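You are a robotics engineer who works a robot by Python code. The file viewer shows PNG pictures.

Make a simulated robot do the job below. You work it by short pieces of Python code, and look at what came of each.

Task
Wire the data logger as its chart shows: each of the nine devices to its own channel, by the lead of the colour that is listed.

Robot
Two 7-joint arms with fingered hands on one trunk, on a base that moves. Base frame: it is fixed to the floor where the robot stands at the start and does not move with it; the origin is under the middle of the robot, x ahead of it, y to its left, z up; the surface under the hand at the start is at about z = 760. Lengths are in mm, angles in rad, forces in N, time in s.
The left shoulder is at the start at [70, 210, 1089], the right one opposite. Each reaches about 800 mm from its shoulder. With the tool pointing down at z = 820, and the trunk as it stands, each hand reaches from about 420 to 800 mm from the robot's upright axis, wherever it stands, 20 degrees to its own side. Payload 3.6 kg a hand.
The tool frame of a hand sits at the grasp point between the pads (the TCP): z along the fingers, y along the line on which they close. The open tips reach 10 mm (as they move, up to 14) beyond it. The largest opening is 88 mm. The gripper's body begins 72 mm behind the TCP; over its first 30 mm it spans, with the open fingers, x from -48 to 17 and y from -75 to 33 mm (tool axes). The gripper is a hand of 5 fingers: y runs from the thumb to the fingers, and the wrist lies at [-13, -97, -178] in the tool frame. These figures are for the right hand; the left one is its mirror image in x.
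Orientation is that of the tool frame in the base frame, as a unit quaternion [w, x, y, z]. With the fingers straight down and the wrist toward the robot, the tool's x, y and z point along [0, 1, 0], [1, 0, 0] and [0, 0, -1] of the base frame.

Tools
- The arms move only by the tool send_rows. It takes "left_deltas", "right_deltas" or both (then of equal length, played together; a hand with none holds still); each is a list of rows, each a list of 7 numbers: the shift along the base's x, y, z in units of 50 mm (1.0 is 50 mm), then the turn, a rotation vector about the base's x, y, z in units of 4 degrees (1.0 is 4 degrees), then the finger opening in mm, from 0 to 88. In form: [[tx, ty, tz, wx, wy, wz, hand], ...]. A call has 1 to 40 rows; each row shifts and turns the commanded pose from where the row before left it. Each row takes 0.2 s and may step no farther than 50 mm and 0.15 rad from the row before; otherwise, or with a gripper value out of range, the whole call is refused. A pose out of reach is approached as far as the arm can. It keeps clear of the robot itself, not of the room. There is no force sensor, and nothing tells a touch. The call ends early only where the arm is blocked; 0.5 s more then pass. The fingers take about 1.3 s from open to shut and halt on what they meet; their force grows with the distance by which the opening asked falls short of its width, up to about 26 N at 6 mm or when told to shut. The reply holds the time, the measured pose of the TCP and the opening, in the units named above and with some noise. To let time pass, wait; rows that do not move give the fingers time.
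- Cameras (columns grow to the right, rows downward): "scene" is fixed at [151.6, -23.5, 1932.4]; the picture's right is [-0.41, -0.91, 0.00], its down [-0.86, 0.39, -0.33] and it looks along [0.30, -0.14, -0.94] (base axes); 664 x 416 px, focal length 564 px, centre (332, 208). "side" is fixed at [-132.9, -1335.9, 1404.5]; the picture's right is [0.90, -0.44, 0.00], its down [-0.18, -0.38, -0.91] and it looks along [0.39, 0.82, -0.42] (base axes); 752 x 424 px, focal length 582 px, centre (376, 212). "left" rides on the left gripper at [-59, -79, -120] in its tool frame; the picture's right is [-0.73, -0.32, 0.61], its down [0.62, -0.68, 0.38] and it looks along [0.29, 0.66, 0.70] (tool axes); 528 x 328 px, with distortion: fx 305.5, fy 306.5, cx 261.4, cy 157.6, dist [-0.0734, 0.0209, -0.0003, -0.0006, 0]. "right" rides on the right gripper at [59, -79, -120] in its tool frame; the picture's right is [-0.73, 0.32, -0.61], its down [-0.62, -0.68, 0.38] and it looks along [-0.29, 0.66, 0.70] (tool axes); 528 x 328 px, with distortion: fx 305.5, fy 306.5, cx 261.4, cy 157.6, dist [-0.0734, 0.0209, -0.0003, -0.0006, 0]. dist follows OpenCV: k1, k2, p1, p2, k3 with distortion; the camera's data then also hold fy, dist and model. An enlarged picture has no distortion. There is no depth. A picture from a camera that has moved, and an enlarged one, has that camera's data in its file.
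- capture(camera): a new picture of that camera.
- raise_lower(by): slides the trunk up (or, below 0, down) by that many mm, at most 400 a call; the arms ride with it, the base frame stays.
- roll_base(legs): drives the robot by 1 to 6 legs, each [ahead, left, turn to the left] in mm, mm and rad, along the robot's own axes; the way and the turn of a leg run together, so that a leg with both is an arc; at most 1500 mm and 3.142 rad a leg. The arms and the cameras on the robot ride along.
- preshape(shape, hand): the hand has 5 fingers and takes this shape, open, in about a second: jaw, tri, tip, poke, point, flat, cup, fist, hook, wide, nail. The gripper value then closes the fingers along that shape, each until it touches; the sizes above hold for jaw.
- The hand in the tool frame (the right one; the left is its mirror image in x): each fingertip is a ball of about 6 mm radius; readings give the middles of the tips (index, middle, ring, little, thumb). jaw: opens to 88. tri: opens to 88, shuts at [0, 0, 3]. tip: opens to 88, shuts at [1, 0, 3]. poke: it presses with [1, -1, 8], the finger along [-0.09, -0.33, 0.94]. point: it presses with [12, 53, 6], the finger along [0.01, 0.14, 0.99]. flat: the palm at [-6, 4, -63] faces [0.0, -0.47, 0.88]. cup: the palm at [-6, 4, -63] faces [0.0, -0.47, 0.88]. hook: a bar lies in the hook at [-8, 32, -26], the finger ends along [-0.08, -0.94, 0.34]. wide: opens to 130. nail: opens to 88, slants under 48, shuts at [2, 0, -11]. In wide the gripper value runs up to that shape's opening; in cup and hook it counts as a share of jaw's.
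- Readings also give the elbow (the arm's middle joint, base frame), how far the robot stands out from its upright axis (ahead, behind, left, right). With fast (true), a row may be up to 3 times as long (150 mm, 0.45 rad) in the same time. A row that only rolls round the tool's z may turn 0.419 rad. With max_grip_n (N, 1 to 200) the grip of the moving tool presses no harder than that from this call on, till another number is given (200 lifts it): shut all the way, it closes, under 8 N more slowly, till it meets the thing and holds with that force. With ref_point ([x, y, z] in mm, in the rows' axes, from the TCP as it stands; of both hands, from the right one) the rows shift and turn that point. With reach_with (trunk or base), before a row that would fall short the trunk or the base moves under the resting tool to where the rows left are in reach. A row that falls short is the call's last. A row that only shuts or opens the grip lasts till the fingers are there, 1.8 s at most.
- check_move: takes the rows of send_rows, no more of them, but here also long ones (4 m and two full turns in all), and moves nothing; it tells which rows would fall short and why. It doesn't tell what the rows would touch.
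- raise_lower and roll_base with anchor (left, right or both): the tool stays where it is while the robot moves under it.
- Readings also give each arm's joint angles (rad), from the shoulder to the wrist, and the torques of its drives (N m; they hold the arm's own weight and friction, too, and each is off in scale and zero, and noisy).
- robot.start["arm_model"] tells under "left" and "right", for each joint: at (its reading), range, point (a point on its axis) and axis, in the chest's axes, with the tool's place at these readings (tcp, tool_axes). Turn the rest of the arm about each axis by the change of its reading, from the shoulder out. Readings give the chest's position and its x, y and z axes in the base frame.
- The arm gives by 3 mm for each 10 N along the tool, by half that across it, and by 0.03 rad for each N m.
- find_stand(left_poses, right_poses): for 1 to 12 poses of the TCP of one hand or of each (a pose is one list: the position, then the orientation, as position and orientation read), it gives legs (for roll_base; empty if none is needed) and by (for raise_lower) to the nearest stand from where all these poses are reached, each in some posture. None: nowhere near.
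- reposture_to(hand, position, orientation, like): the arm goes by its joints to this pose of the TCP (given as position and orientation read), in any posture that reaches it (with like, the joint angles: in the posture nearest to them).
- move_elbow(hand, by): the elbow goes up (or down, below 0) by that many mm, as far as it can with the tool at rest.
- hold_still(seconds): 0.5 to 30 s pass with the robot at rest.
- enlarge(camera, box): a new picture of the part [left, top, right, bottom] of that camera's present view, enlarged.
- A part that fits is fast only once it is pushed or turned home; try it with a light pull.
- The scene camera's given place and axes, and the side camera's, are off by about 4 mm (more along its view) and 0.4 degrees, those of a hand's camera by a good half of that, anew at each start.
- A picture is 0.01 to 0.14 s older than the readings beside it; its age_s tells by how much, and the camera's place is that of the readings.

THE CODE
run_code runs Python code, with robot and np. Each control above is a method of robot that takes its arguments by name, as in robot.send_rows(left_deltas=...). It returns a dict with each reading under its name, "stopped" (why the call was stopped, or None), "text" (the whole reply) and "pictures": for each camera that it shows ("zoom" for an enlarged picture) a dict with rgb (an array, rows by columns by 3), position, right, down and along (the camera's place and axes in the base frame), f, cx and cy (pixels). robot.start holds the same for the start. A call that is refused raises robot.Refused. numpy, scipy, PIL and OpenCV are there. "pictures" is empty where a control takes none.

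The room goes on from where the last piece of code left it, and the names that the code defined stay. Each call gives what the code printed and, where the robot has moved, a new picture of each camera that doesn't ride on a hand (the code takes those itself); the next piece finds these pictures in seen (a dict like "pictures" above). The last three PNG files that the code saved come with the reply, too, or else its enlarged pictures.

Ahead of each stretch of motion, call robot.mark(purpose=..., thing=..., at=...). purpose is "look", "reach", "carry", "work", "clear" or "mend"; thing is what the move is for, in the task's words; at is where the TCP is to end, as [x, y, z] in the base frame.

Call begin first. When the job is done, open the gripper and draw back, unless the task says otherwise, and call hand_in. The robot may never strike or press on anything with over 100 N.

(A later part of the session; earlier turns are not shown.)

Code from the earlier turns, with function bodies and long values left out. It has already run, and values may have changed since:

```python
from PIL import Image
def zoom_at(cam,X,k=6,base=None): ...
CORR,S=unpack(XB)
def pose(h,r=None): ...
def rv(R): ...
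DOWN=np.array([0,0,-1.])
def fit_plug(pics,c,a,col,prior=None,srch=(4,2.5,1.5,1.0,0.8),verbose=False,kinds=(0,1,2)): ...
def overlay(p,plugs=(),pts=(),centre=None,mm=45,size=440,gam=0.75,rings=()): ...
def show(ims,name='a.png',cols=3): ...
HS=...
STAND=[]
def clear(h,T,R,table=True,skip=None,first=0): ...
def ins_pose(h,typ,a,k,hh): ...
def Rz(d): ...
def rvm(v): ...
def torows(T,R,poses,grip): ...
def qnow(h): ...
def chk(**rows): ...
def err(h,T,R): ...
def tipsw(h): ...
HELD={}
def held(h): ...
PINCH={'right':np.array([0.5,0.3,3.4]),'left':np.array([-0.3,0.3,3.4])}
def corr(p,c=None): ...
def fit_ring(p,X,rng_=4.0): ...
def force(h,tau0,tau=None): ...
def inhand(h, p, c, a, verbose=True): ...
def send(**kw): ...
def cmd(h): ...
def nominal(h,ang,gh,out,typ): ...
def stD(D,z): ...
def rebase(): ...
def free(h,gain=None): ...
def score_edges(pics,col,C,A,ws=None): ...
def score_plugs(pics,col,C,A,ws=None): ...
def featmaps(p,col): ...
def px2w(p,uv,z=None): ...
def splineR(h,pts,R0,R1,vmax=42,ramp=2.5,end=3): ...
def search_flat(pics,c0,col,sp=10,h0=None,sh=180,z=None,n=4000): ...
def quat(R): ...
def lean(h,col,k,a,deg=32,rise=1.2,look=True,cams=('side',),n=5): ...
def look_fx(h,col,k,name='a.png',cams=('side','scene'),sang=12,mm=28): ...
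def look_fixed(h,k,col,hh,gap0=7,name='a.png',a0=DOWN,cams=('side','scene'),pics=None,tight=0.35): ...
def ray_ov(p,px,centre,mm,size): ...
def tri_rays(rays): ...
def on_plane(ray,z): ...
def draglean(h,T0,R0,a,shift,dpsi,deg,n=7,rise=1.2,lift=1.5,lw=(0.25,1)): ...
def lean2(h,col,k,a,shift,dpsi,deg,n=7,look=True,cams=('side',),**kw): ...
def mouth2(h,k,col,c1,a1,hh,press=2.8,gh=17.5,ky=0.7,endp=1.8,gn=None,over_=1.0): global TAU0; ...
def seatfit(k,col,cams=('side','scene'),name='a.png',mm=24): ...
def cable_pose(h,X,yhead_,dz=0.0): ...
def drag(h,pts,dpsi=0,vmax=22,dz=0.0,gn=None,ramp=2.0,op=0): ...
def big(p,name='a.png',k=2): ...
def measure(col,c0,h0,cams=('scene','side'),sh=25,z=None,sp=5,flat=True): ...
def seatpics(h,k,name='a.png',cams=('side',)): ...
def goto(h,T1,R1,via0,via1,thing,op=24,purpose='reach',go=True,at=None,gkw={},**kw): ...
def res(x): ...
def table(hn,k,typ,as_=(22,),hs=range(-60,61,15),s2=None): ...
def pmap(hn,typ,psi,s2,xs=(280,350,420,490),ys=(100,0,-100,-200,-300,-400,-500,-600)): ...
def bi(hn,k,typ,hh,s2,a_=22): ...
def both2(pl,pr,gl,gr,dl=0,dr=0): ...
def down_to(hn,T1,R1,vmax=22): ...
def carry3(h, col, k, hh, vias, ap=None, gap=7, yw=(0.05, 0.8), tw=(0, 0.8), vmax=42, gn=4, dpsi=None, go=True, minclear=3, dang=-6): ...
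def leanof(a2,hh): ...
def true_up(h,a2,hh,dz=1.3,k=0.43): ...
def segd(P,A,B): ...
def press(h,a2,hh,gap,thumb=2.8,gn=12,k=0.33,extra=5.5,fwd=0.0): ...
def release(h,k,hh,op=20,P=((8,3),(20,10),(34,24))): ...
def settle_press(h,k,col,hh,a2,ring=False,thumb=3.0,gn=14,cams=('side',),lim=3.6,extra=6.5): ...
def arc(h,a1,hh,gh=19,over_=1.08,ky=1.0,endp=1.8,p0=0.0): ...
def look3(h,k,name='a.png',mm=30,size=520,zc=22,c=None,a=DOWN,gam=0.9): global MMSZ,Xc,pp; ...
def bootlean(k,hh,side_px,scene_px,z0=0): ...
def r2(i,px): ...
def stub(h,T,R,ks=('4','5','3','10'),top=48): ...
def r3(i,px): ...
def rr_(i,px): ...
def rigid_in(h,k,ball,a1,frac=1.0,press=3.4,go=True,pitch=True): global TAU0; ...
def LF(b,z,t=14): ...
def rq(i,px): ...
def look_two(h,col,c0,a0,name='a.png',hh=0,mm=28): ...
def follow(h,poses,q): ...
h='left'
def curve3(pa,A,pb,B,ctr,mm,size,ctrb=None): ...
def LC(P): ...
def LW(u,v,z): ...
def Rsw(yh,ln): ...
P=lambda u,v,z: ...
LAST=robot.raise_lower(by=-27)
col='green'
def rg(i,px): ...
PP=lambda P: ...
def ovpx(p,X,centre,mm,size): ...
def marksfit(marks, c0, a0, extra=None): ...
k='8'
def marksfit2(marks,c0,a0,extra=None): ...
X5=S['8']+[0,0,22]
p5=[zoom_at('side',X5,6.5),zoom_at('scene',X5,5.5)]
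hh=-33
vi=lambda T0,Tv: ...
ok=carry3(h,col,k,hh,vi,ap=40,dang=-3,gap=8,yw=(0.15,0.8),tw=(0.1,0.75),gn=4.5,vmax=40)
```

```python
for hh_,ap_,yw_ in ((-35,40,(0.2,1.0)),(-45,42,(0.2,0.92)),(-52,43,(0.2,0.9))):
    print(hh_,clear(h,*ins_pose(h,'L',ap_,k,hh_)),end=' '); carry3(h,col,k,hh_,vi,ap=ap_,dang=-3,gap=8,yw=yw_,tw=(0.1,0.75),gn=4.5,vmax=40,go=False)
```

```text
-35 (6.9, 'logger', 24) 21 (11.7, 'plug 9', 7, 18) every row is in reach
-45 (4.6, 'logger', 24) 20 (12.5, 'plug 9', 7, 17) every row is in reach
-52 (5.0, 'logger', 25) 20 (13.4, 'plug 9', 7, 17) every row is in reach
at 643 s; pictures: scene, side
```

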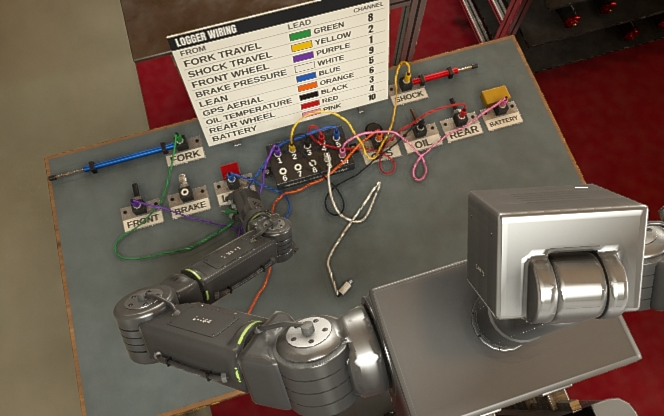

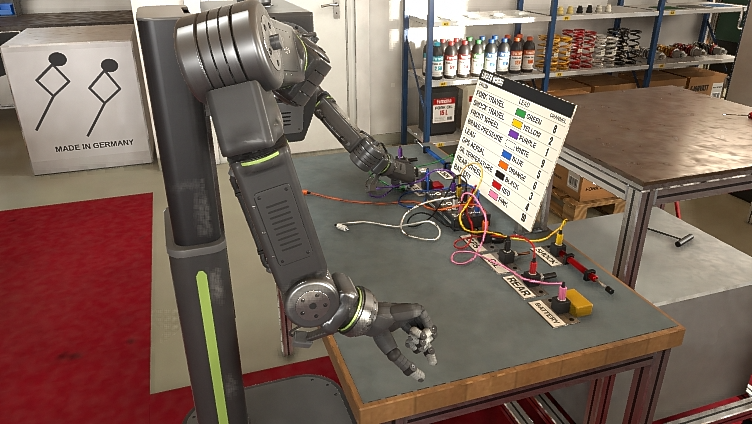

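```python
hh=-38; print(clear(h,*ins_pose(h,'L',43,k,hh)))
ok=carry3(h,col,k,hh,vi,ap=43,dang=-2,gap=8,yw=(0.2,0.97),tw=(0.1,0.75),gn=4.5,vmax=40)
if ok:
    c,a=held(h); Xc=S[k]+[0,0,26]; MMSZ=(34,560); pp=[zoom_at(h,Xc,2.8),zoom_at('side',Xc,9),zoom_at('scene',Xc,8)]
    print(fit_ring(pp[0],S[k],3.0),pp[0].get('dpos'),LAST[h+'_fingertips'][0],LAST[h+'_fingertips'][4]); pp[0].pop('dpos',None)
    show([overlay(p,[(c,a)],centre=Xc,mm=34,size=560,rings=[S[k]],gam=0.6) for p in pp],'a.png')
```

```text
(7.6, 'logger', 24)
21 (11.4, 'plug 9', 7, 18) every row is in reach
left t=648.8 pos err [-0.19 -0.81 -1.76] rot err deg [0.03 0.04 0.22] open 1.7 q [ 0.32  0.45 -1.    1.83 -0.46 -1.34  2.42] m=0.07 chest z 1223.7
reading - commanded [-0.19 -0.81 -1.76] [0.03 0.04 0.22]
(array([1.06, 0.98]), 0.36) [-0.06  1.32  0.58] [-1.3, 9.7, 4.7] [1.0, -10.0, 2.6]
at 649 s; pictures: scene, side, a.png
```

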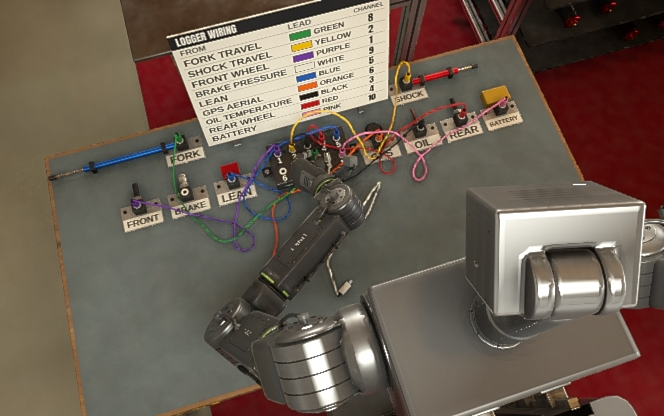

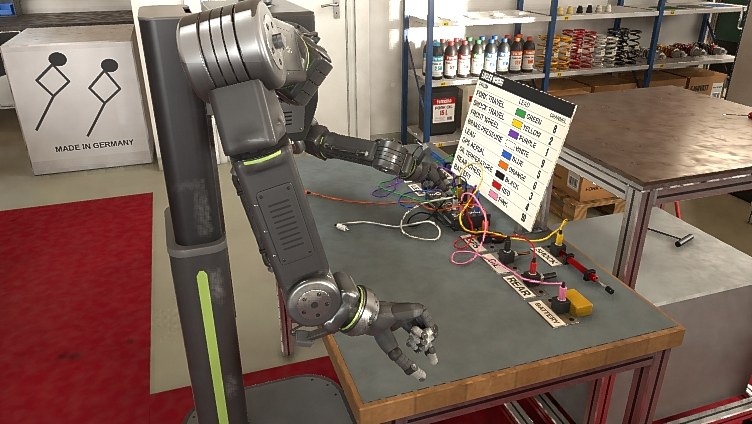

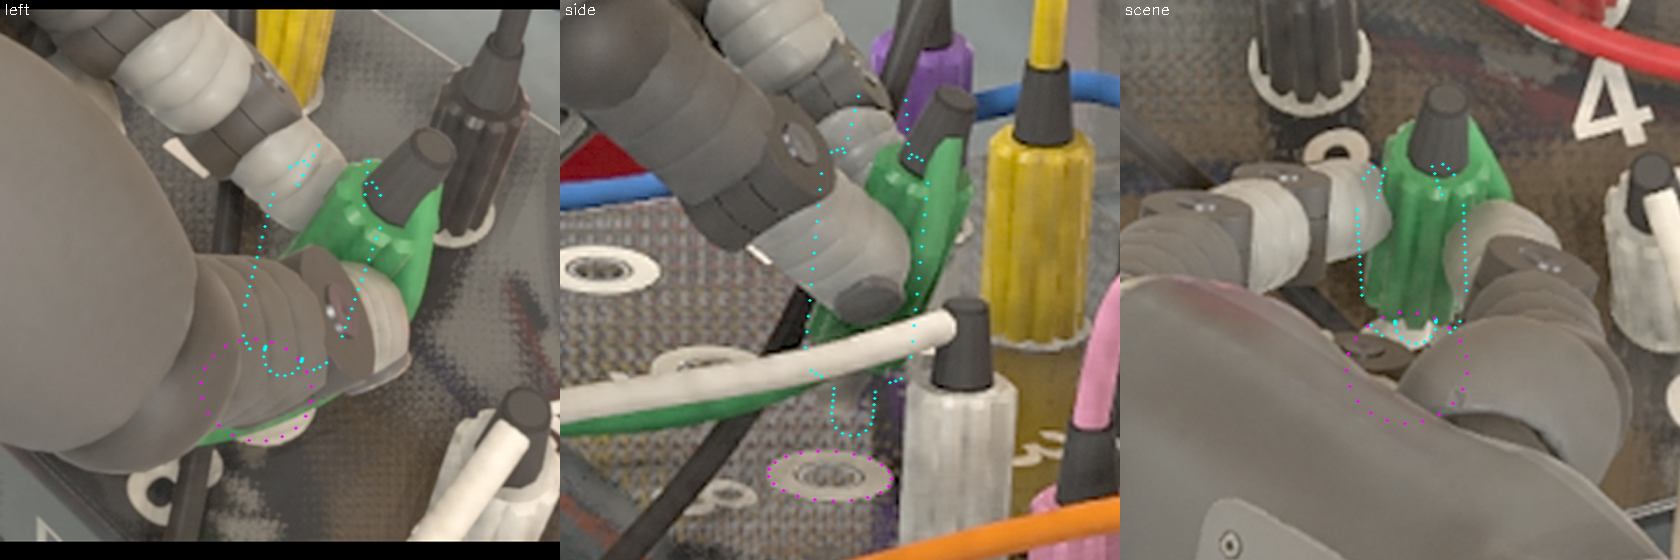

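```python
c1,a1=marksfit2([(0,-23,(430,148),10),(1,-23,(395,100),3),(2,-23,(325,98),3),(1,-13,(368,160),5),(2,-13,(319,158),5),(1,19.9,(277,388),4),(2,13,(293,300),10)],c,a)
q_=corr(pp[0]); dpx=np.array([430,148])-ovpx(pp[0],c1-a1*23,Xc,*MMSZ); pp[0]['dpos']=-(q_['right']*dpx[0]+q_['down']*dpx[1])*68/560*0.9; print(pp[0]['dpos'])
print('ball',c1+a1*19.9-S[k],leanof(a1,hh)); ct,at,out,dh3=inhand(h,pp[0],c1,a1)
show([overlay(p,[(c1,a1)],pts=[t+pp[0]['dpos'] for t in tipsw(h)],centre=Xc,mm=34,size=560,rings=[S[k]],gam=0.6) for p in pp],'a.png')
pz=zoom_at('side',S[k]+[0,0,12],14); Image.fromarray(overlay(pz,[],centre=S[k]+[0,0,12],mm=20,size=640,gam=0.6)).save('b.png')
```

```text
res [-0.1 -0.3  0.1 -0.8  0.5  0.4 -0.2  1.3 -0.6 -0.9 -0.4  0.4 -0.3 -0.8]
[0.1  0.21 0.2 ]
ball [ 0.19  0.05 11.43] [16.97 -4.49]
in hand: outward 4.2, pinch above front 17.0, angle 25.8, tips apart 19.9, reading error [-0.2   0.11  0.64]
at 649 s; pictures: a.png, b.png
```

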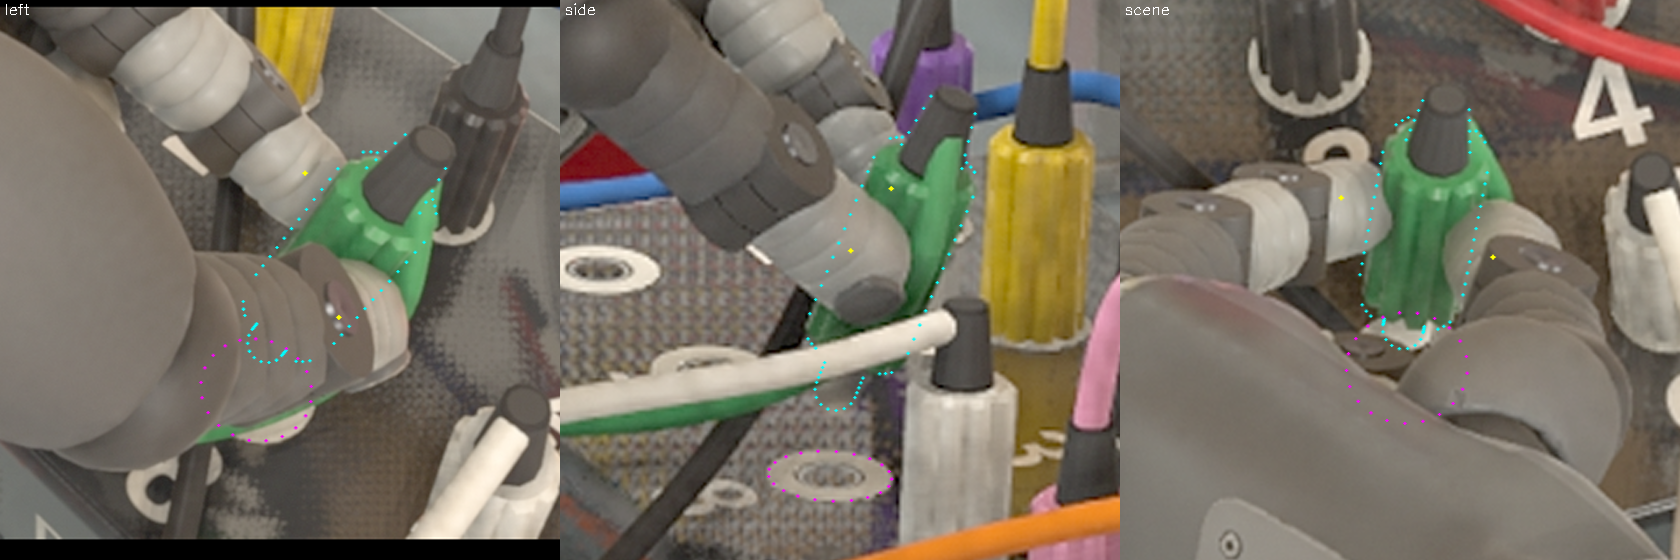

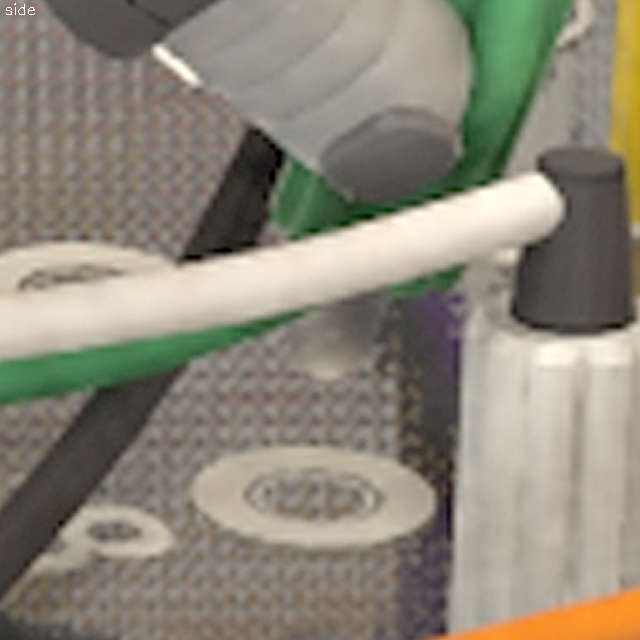

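```python
ball=c1+a1*19.9
def rigid_ps(h,k,ball,a1,frac,yaw,press=3.4,dh=np.zeros(3)):
    T0,R0=cmd(h); Tr=pose(h)[0]+dh; w=np.cross(a1,DOWN); w=w/np.linalg.norm(w)*np.arccos(-a1[2])*frac; W=rv(Rz(yaw)@rvm(w)); e=S[k]+[0,0,2.5]-ball; ps=[]
    n=int(np.ceil(np.linalg.norm(W)/0.13))
    for i in range(1,n+1):
        s=i/n; Rr=rvm(W*s); ps.append((T0+(Rr-np.eye(3))@(Tr-ball)+np.r_[e[:2]*s,(e[2]+2.5)*s],Rr@R0))
    T1,R1=ps[-1]; return ps,[(T1+[0,0,-2.5-press*0.5],R1),(T1+[0,0,-2.5-press],R1)]
for frac in (1,0.75):
    for yaw in (0,8,15):
        p1,p2=rigid_ps(h,k,ball,a1,frac,yaw); Te,Re=p2[-1]; T0,R0=cmd(h)
        print(frac,yaw,len(p1),clear(h,Te-[0,0,5.5],Re),chk(**{h+'_deltas':torows(T0,R0,p1+p2+[(Te-[0,0,13],Re)],0)})[:110])
```

```text
1 0 3 (1.1, 'logger', 24) every row is in reach
1 8 3 (3.6, 'logger', 19) every row is in reach
1 15 4 (6.2, 'logger', 19) every row is in reach
0.75 0 2 (1.0, 'logger', 24) every row is in reach
0.75 8 3 (6.9, 'logger', 19) every row is in reach
0.75 15 3 (8.6, 'logger', 19) every row is in reach
at 649 s; pictures: scene, side
```

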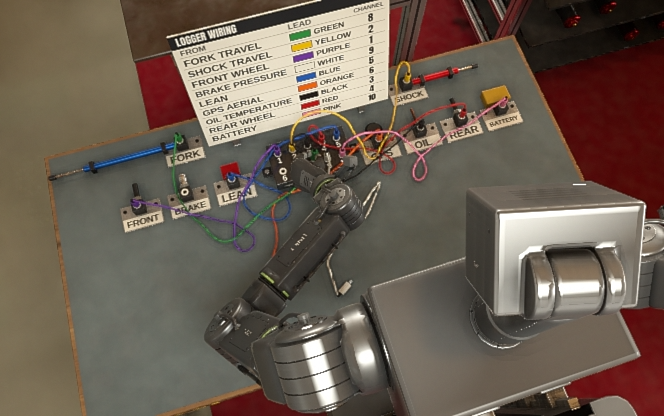

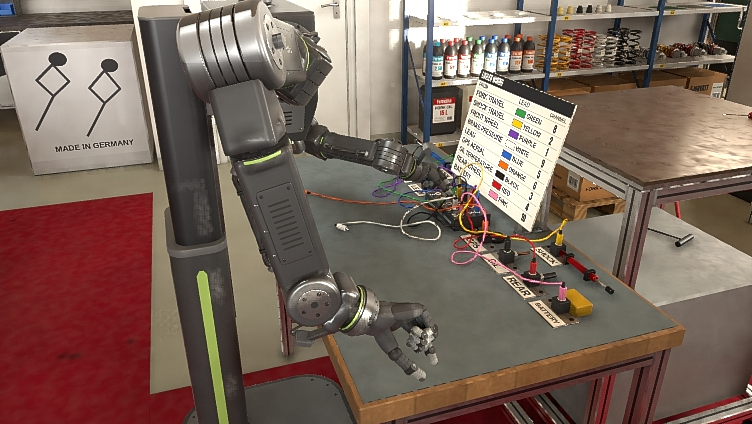

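```python
p1,p2=rigid_ps(h,k,ball,a1,1.0,12); T0,R0=cmd(h); hh=-26; TAU0=LAST[h+'_joint torques']
robot.mark(purpose='work',thing='green plug into socket 8',at=(S[k]+[0,0,18]).round(0).tolist())
send(**{h+'_deltas':torows(T0,R0,p1,0)},max_grip_n=4); err(h,*p1[-1]); print(LAST[h+'_fingertips'][0],LAST[h+'_fingertips'][4])
Xc=S[k]+[0,0,22]; MMSZ=(30,560); pp=[zoom_at(h,Xc,2.8),zoom_at('side',Xc,10),zoom_at('scene',Xc,8)]
show([overlay(p,[(S[k]+[0,0,24.9],DOWN)],centre=Xc,mm=30,size=560,rings=[S[k]],gam=0.6) for p in pp],'a.png')
```

```text
left t=650.0 pos err [ 0.28 -0.24 -0.05] rot err deg [-0.17 -0.09 -0.04] open 0.0 q [ 0.07  0.28 -0.8   1.73 -0.88 -1.16  2.74] m=0.25 chest z 1223.4
[-1.3, 9.7, 4.7] [1.0, -10.0, 2.6]
at 650 s; pictures: scene, side, a.png
```

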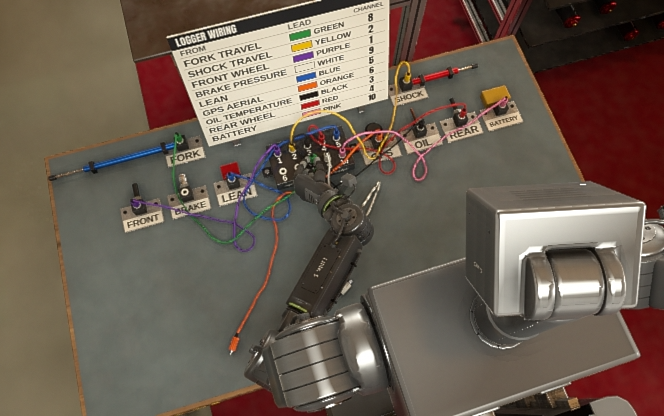

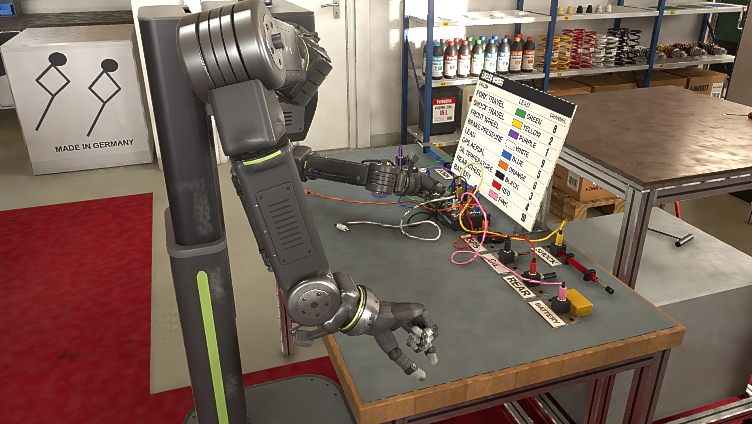

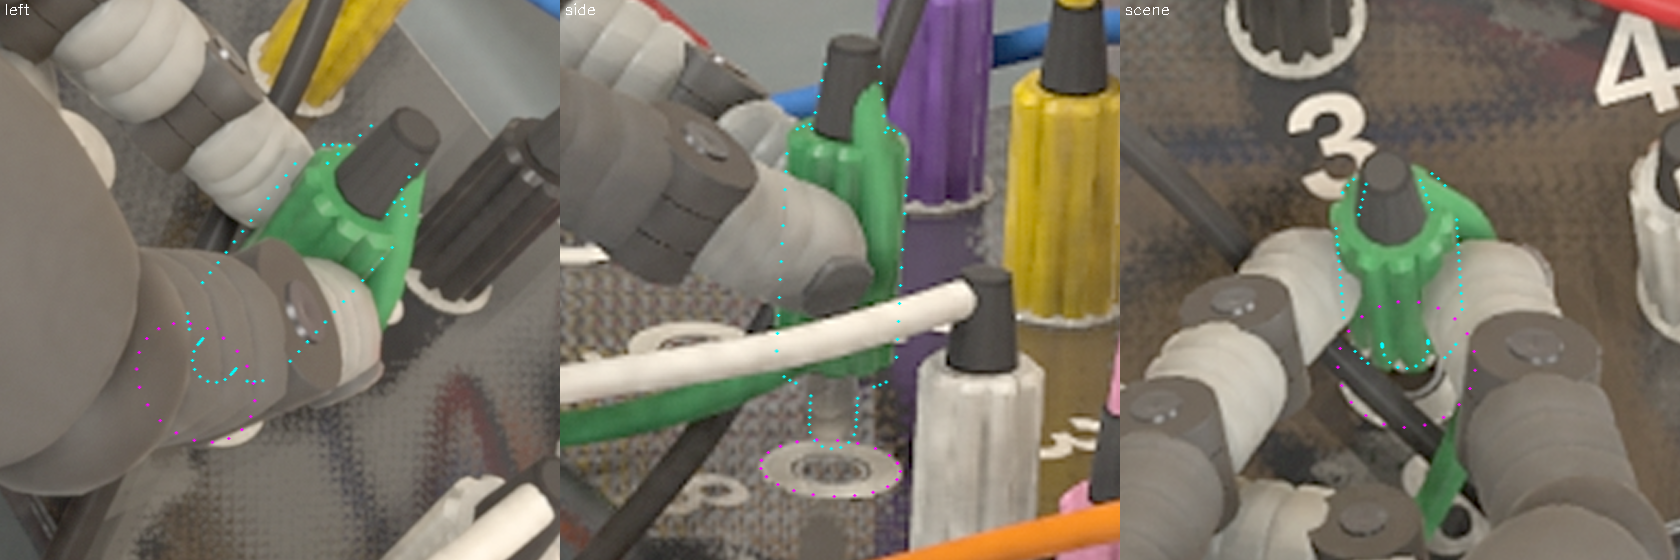

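```python
T0,R0=cmd(h); e=np.array([-0.25,-0.55,0])
send(**{h+'_deltas':torows(T0,R0,[(T0+e+[0,0,-3.2],R0),(T0+e+[0,0,-7.2],R0)],0)}); print('F',force(h,TAU0),pose(h)[0]-cmd(h)[0],LAST[h+'_fingertips'][0],LAST[h+'_fingertips'][4])
look3(h,k,zc=22,mm=30,size=560,gam=0.6)
```

```text
F [-11.15  -1.57  -1.03] [-0.27 -0.79  0.55] [-1.3, 9.1, 4.9] [1.0, -10.0, 2.6]
at 651 s; pictures: scene, side, a.png
```

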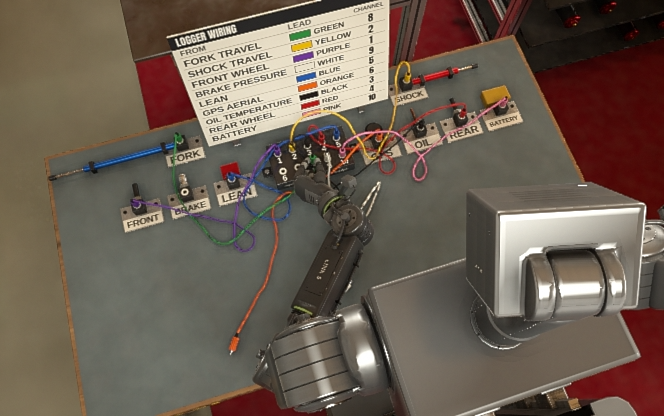

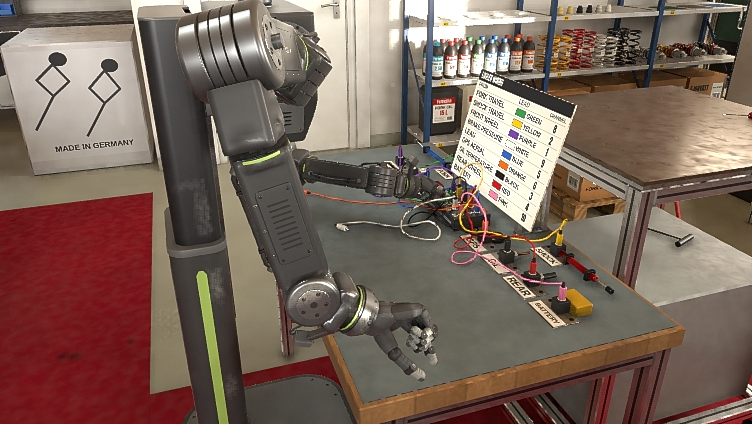

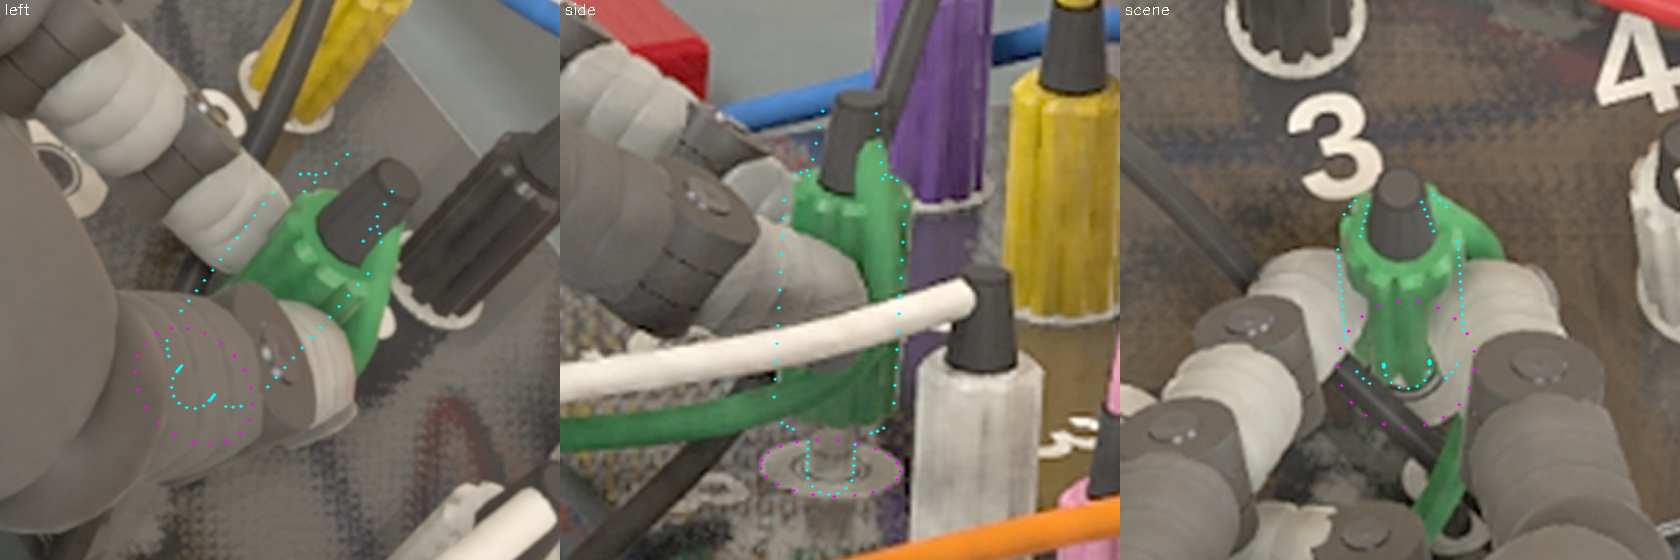

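```python
import inspect
print(h,col,k,hh)
print(pose(h),cmd(h))
```

```text
left green 8 -26
(array([ 625.2, -187.9,  818.5]), array([[-0.42,  0.45,  0.79],
       [ 0.13,  0.89, -0.44],
       [-0.9 , -0.08, -0.43]])) (array([ 625.47, -187.11,  817.95]), array([[-0.42,  0.45,  0.79],
       [ 0.13,  0.89, -0.43],
       [-0.9 , -0.08, -0.43]]))
at 651 s; pictures: none, as the robot has not moved
```

```python
look3(h,k,mm=30,size=560); a2=bootlean(k,hh,[299,100],[281,185]); print(a2)
```

```text
boot [ 0.67 -1.12 43.26] [0.22, 0.22] gap 7.3 lean [ 1.45 -0.94]
[-0.02  0.03 -1.  ]
at 651 s; pictures: a.png
```

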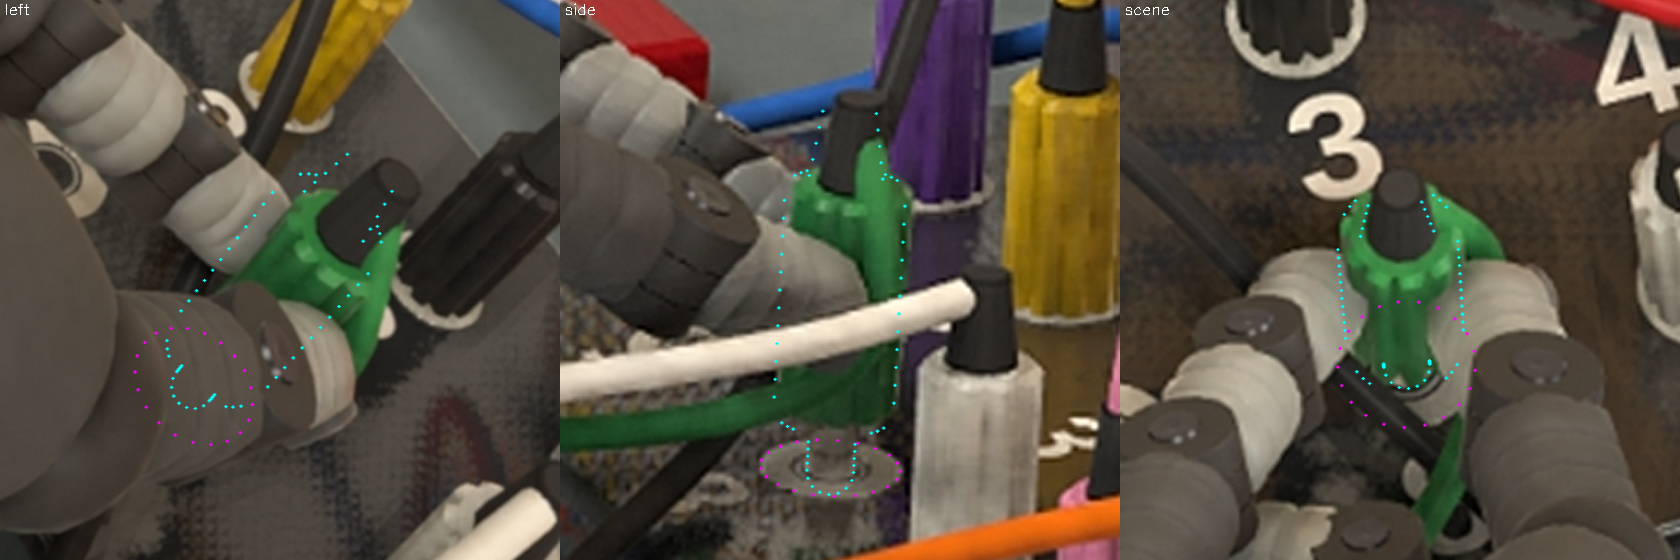

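```python
robot.mark(purpose='work',thing='green plug into channel 8',at=(S[k]+[0,0,17]).round(0).tolist())
press(h,a2,hh,7.2,thumb=0.7,gn=11,k=0.4,extra=5.5,fwd=0.5)
look3(h,k,c=S[k]+[0,0,13],zc=18,mm=30,size=560)
```

```text
F [-7.66 -1.55 -6.81] [-1.8, 2.2, 3.0] [-4.6, -7.4, 3.2] reading - commanded [-2.75 -0.74  2.75]
at 653 s; pictures: scene, side, a.png
```

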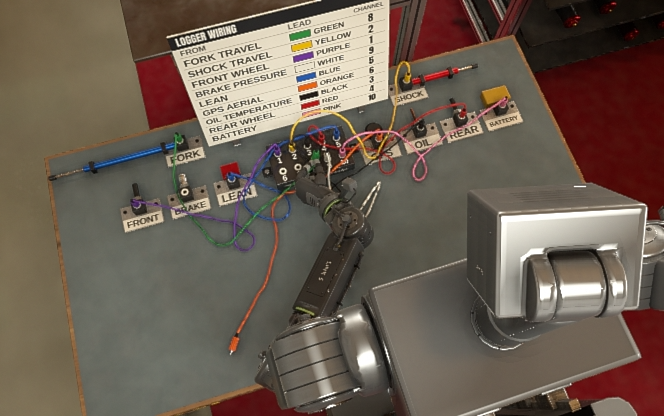

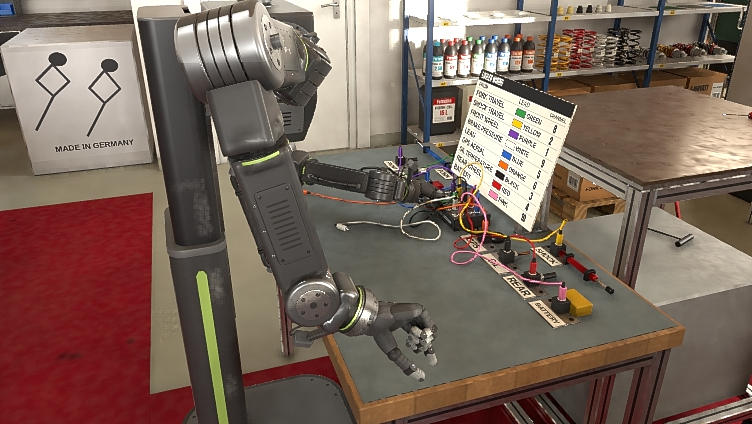

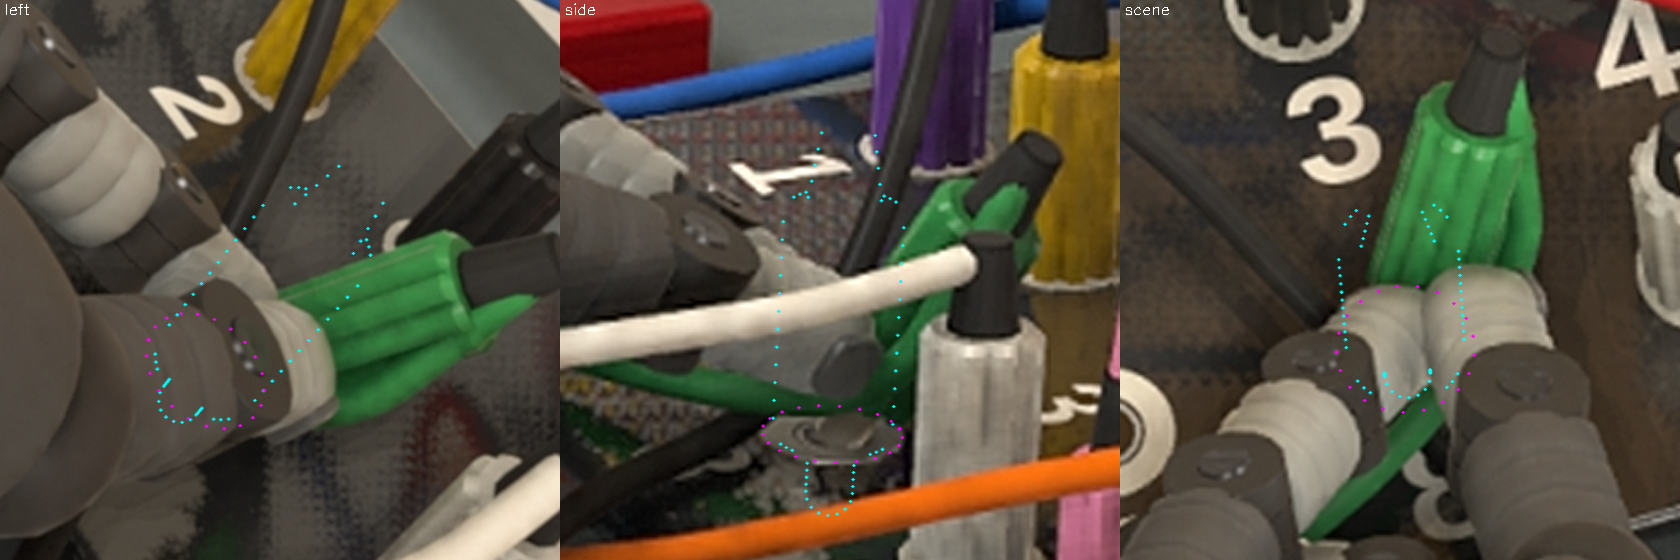

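```python
Xc=S[k]+[10,-4,16]; pp=[zoom_at(h,Xc,2.0),zoom_at('side',Xc,8),zoom_at('scene',Xc,7)]; MMSZ=(40,640)
show([overlay(p,[],centre=Xc,mm=40,size=640,rings=[S[k]],gam=0.8) for p in pp],'a.png')
```

```text
at 653 s; pictures: a.png
```

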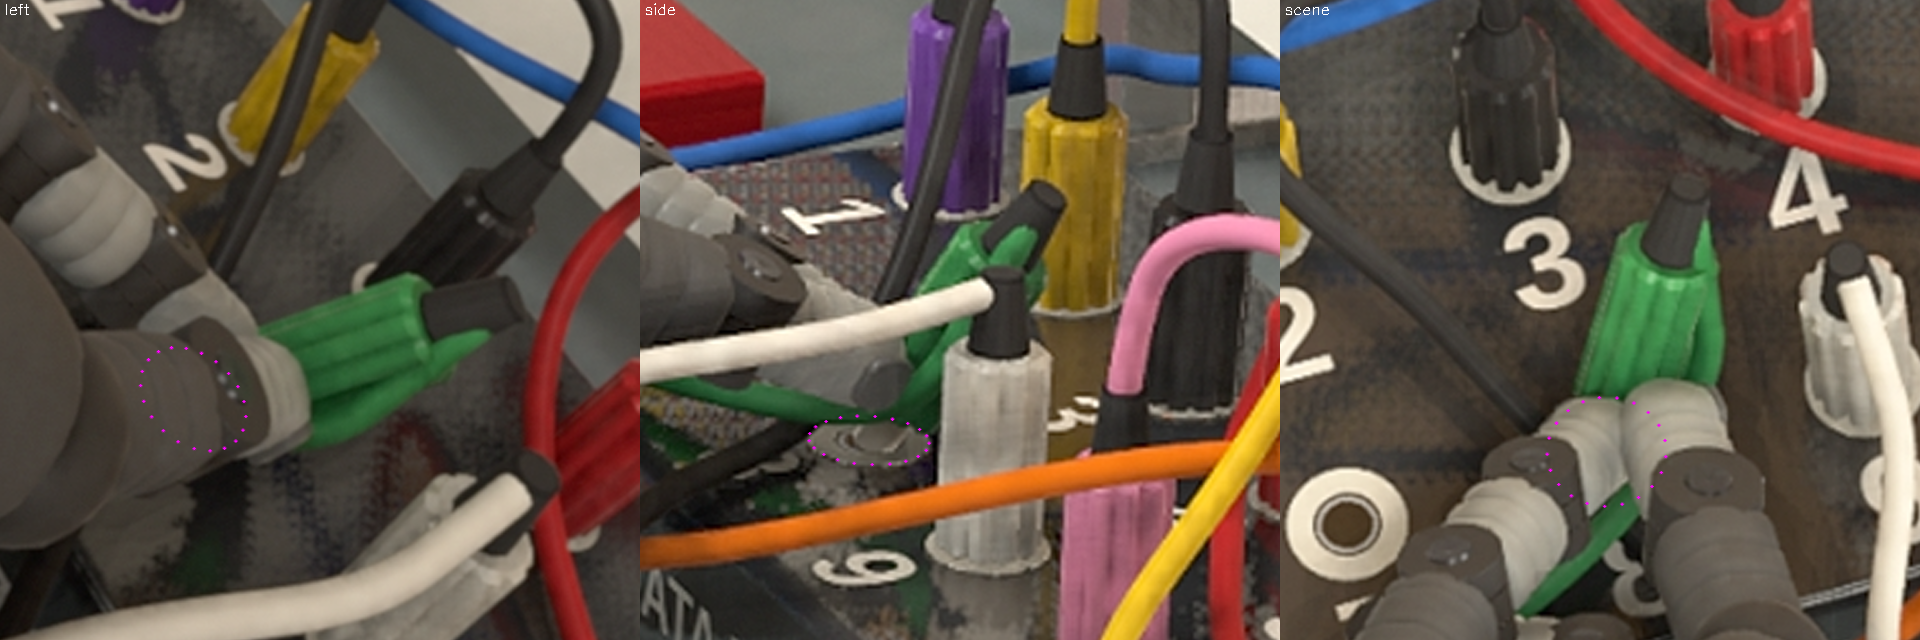

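```python
b,e=tri_rays([ray_ov(pp[1],[1044-640,192],Xc,*MMSZ),ray_ov(pp[2],[1690-1280,187],Xc,*MMSZ)]); print(b-S[k],e)
a0=S[k]+[0,0,-1]-b; a0/=np.linalg.norm(a0); c0=b+a0*23
c1,a1,info=fit_plug(pp[1:],c0,a0,col,srch=(2.0,1.5,1.0,0.8)); print(c1-S[k],a1,info,leanof(a1,hh),'ball',c1+a1*(13+6.9)-S[k])
c2,a2,info=fit_plug(pp,c1,a1,col,srch=(2.5,1.5,1.0,0.8)); print(c2-S[k],a2,info,leanof(a2,hh),'ball',c2+a2*(13+6.9)-S[k])
show([overlay(p,[(c1,a1)],pts=tipsw(h),centre=Xc,mm=40,size=640,rings=[S[k]],gam=0.8) for p in pp],'a.png')
print([t-S[k] for t in tipsw(h)]); print(clear(h,*pose(h)), clear(h,*pose(h),skip=k), PINCH, STAND)
```

```text
[ 12.16 -17.74  38.22] [0.16, 0.16]
[ 5.6  -7.9  16.45] [-0.29  0.39 -0.87] [25, 19] [ 24.76 -12.76] ball [-0.19 -0.15 -0.94]
[ 5.8  -8.38 16.76] [-0.28  0.38 -0.88] [13, 26, 18] [ 23.96 -12.83] ball [ 0.27 -0.73 -0.76]
[array([-5.22,  2.88, 14.08]), array([-8.2 , -6.11, 17.3 ])]
(3.3, 'logger', 19) (3.3, 'logger', 19) {'right': array([0.5, 0.3, 3.4]), 'left': array([-0.3,  0.3,  3.4])} ['4', 'rear', '5', 'lean', '3', 'gps', 'front', 'oil', 'shock', 'batt', '10', '9', '2', '1', 'fork']
at 653 s; pictures: a.png
```

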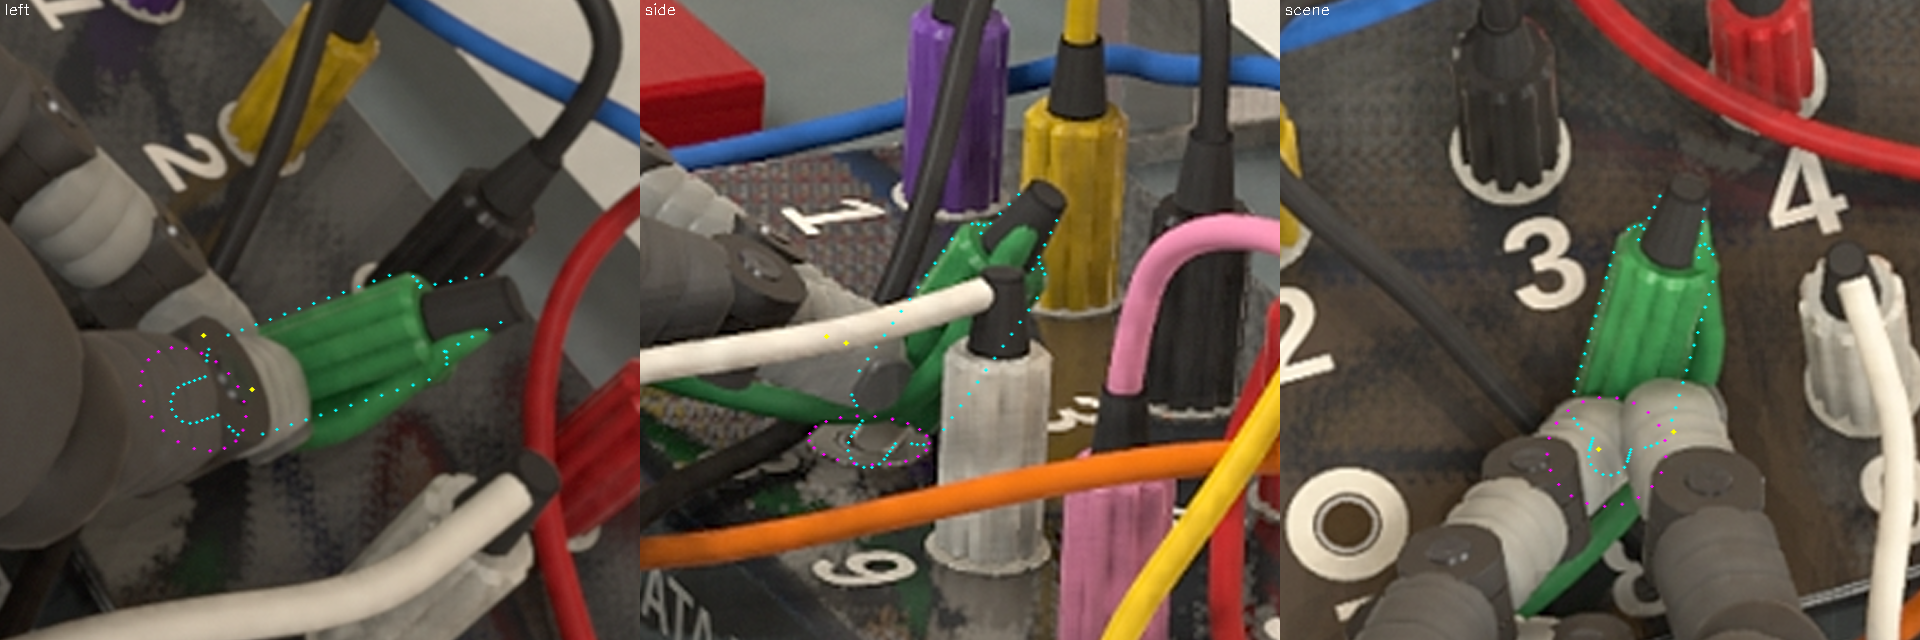

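```python
robot.mark(purpose='mend',thing='green plug at channel 8',at=(S[k]+[4,-7,22]).round(0).tolist())
T0,R0=cmd(h); Ta=pose(h)[0]
send(**{h+'_deltas':torows(T0,R0,[(Ta+[0.5,0.3,-0.3],R0),(Ta+[0.8,0.3,0.3],R0)],21)},max_grip_n=4); HELD.pop(h,None); free(h)
print('F',force(h,TAU0),pose(h)[0]-cmd(h)[0])
Xc=S[k]+[10,-4,16]; pp=[zoom_at(h,Xc,2.0),zoom_at('side',Xc,8),zoom_at('scene',Xc,7)]; MMSZ=(40,640)
show([overlay(p,[(c1,a1)],pts=tipsw(h),centre=Xc,mm=40,size=640,rings=[S[k]],gam=0.8) for p in pp],'a.png')
```

```text
reading - commanded [-0.9 -1.2  0.9] [-0.19 -0.18 -0.02]
F [-9.28 -0.2   2.66] [-0.67 -0.9   0.68]
at 655 s; pictures: scene, side, a.png
```

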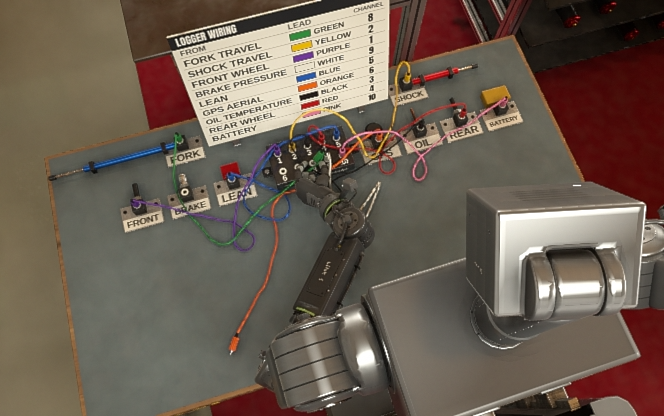

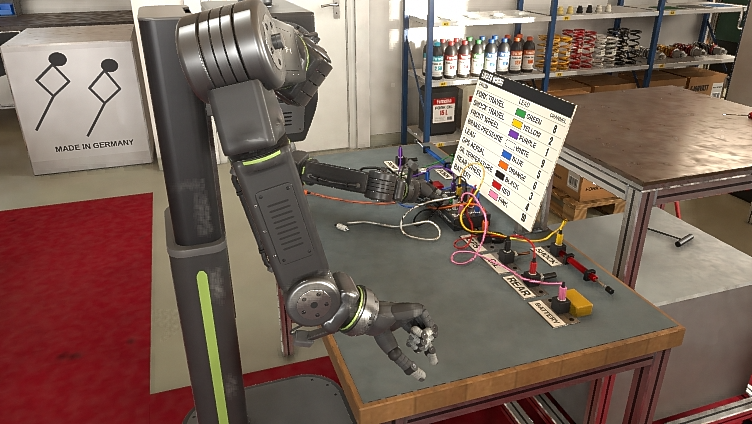

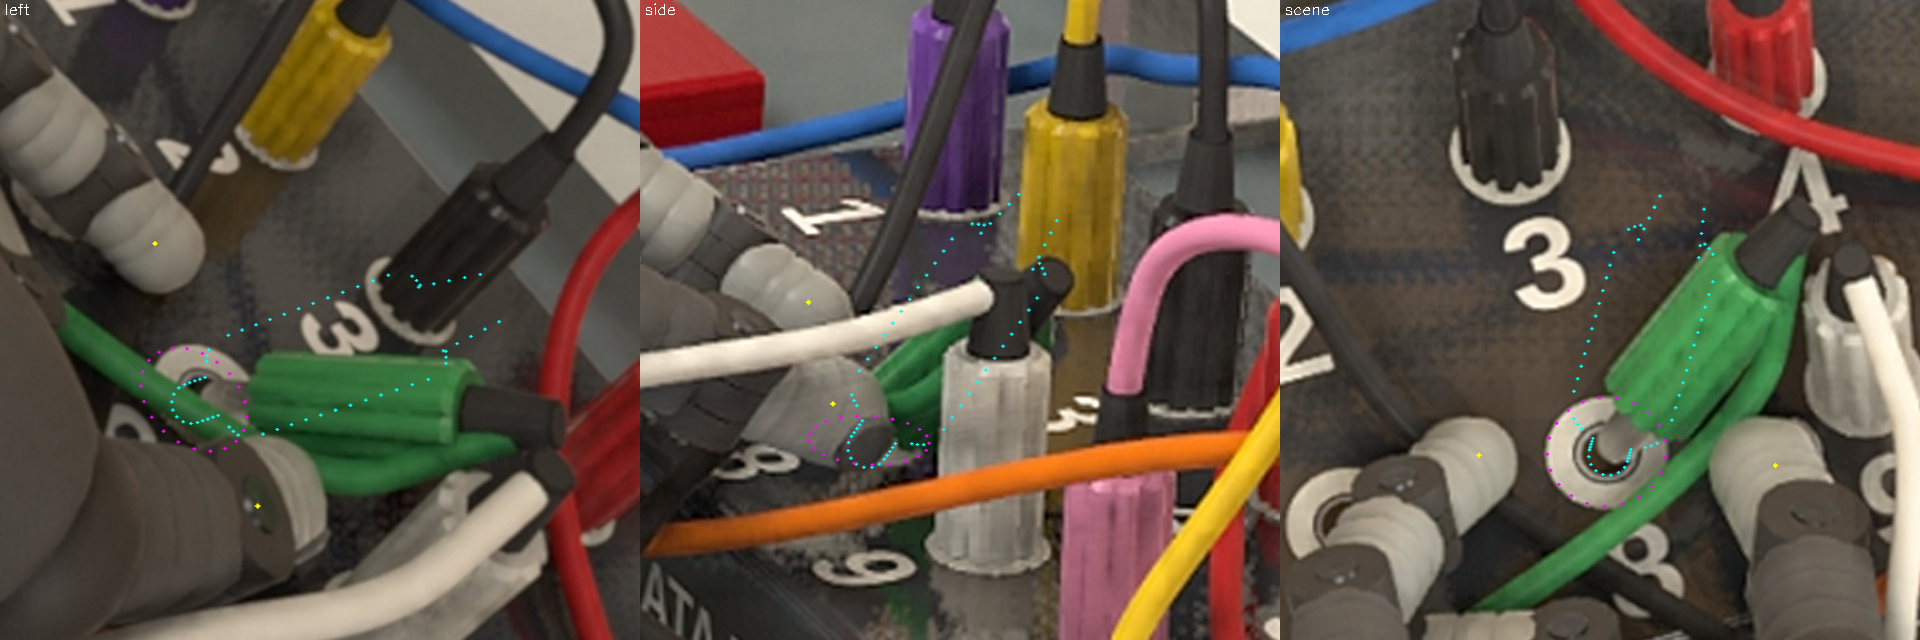

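```python
b,e=tri_rays([ray_ov(pp[1],[1054-640,274],Xc,*MMSZ),ray_ov(pp[2],[1802-1280,213],Xc,*MMSZ)]); print(b-S[k],e)
a0=S[k]+[0,0,-0.5]-b; a0/=np.linalg.norm(a0); c0=b+a0*23
c1,a1,info=fit_plug(pp[1:],c0,a0,col,srch=(1.5,1.0,0.8)); print(c1-S[k],a1,info,leanof(a1,hh),'ball',c1+a1*(13+6.9)-S[k]); print(c0-S[k],a0,leanof(a0,hh))
show([overlay(p,[(c0,a0),(c1,a1)],pts=tipsw(h),centre=Xc,mm=40,size=640,rings=[S[k]],gam=0.8) for p in pp],'a.png')
print([t-S[k] for t in tipsw(h)],LAST[h+'_fingertips'],S['9']-S[k],S['3']-S[k],S['4']-S[k],S['7']-S[k] if '7' in S else None,qnow(h)); print(HS.round(1))
```

```text
[  5.78 -29.93  33.06] [0.01, 0.01]
[  2.73 -15.23  16.25] [-0.12  0.67 -0.74] [21, 35] [ 22.77 -31.33] ball [ 0.39 -1.98  1.59]
[  2.85 -14.75  16.03] [-0.13  0.66 -0.74] [ 23.15 -30.8 ]
[array([ 0.85, 16.58, 12.27]), array([-16.44, -16.28,  14.71])] [[0.2, 18.2, 2.8], [7.2, -2.9, -39.3], [20.8, -6.3, -46.7], [31.3, -7.1, -51.7], [1.0, -19.0, 2.4]] [ -4.24 -33.74   0.  ] [43.66 -5.48  0.  ] [ 39.42 -39.22   0.  ] [ 4.24 33.74  0.  ] [ 0.03  0.23 -0.75  1.67 -0.95 -1.09  2.76]
[[   1.    12.5    3.     6.2]
 [   2.    17.    -3.     6.5]
 [   3.    22.   -10.     7. ]
 [   5.    28.   -19.     7. ]
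 [   6.    33.   -28.     7.5]
 [   8.    29.   -45.     8. ]
 [  10.    24.   -65.    11. ]
 [   0.   -13.     3.     6.5]
 [   0.   -18.    -5.     7.5]
 [   0.   -23.   -14.     8.5]
 [   1.   -29.   -30.     9. ]
 [   2.   -35.   -45.    11. ]
 [   0.   -42.   -70.    14. ]
 [   0.   -48.   -92.    18. ]
 [  -8.    30.   -30.     7. ]
 [  -8.    12.   -22.     6. ]
 [  -8.    -3.   -32.     6. ]
 [  -8.    26.   -50.     8. ]
 [  -8.    24.   -70.    10. ]
 [ -23.    27.   -30.     7. ]
 [ -22.     8.   -25.     6. ]
 [ -21.    -7.   -38.     6. ]
 [ -23.    25.   -50.     8. ]
 [ -23.    24.   -68.    10. ]
 [ -40.    27.   -34.     6.5]
 [ -37.    10.   -29.     6. ]
 [ -31.    -5.   -37.     6. ]
 [ -40.    25.   -50.     7. ]
 [ -39.    22.   -66.     9. ]
 [ -35.     0.   -78.    13. ]
 [ -10.     0.   -85.    16. ]
 [   5.     0.   -85.    14. ]
 [ -30.   -25.   -95.    16. ]
 [ -13.   -40.  -105.    30. ]
 [ -13.   -58.  -126.    45. ]
 [ -13.   -97.  -178.    58. ]
 [  63.   -89.  -131.    17. ]
 [  38.   -78.  -128.    11. ]]
at 655 s; pictures: a.png
```

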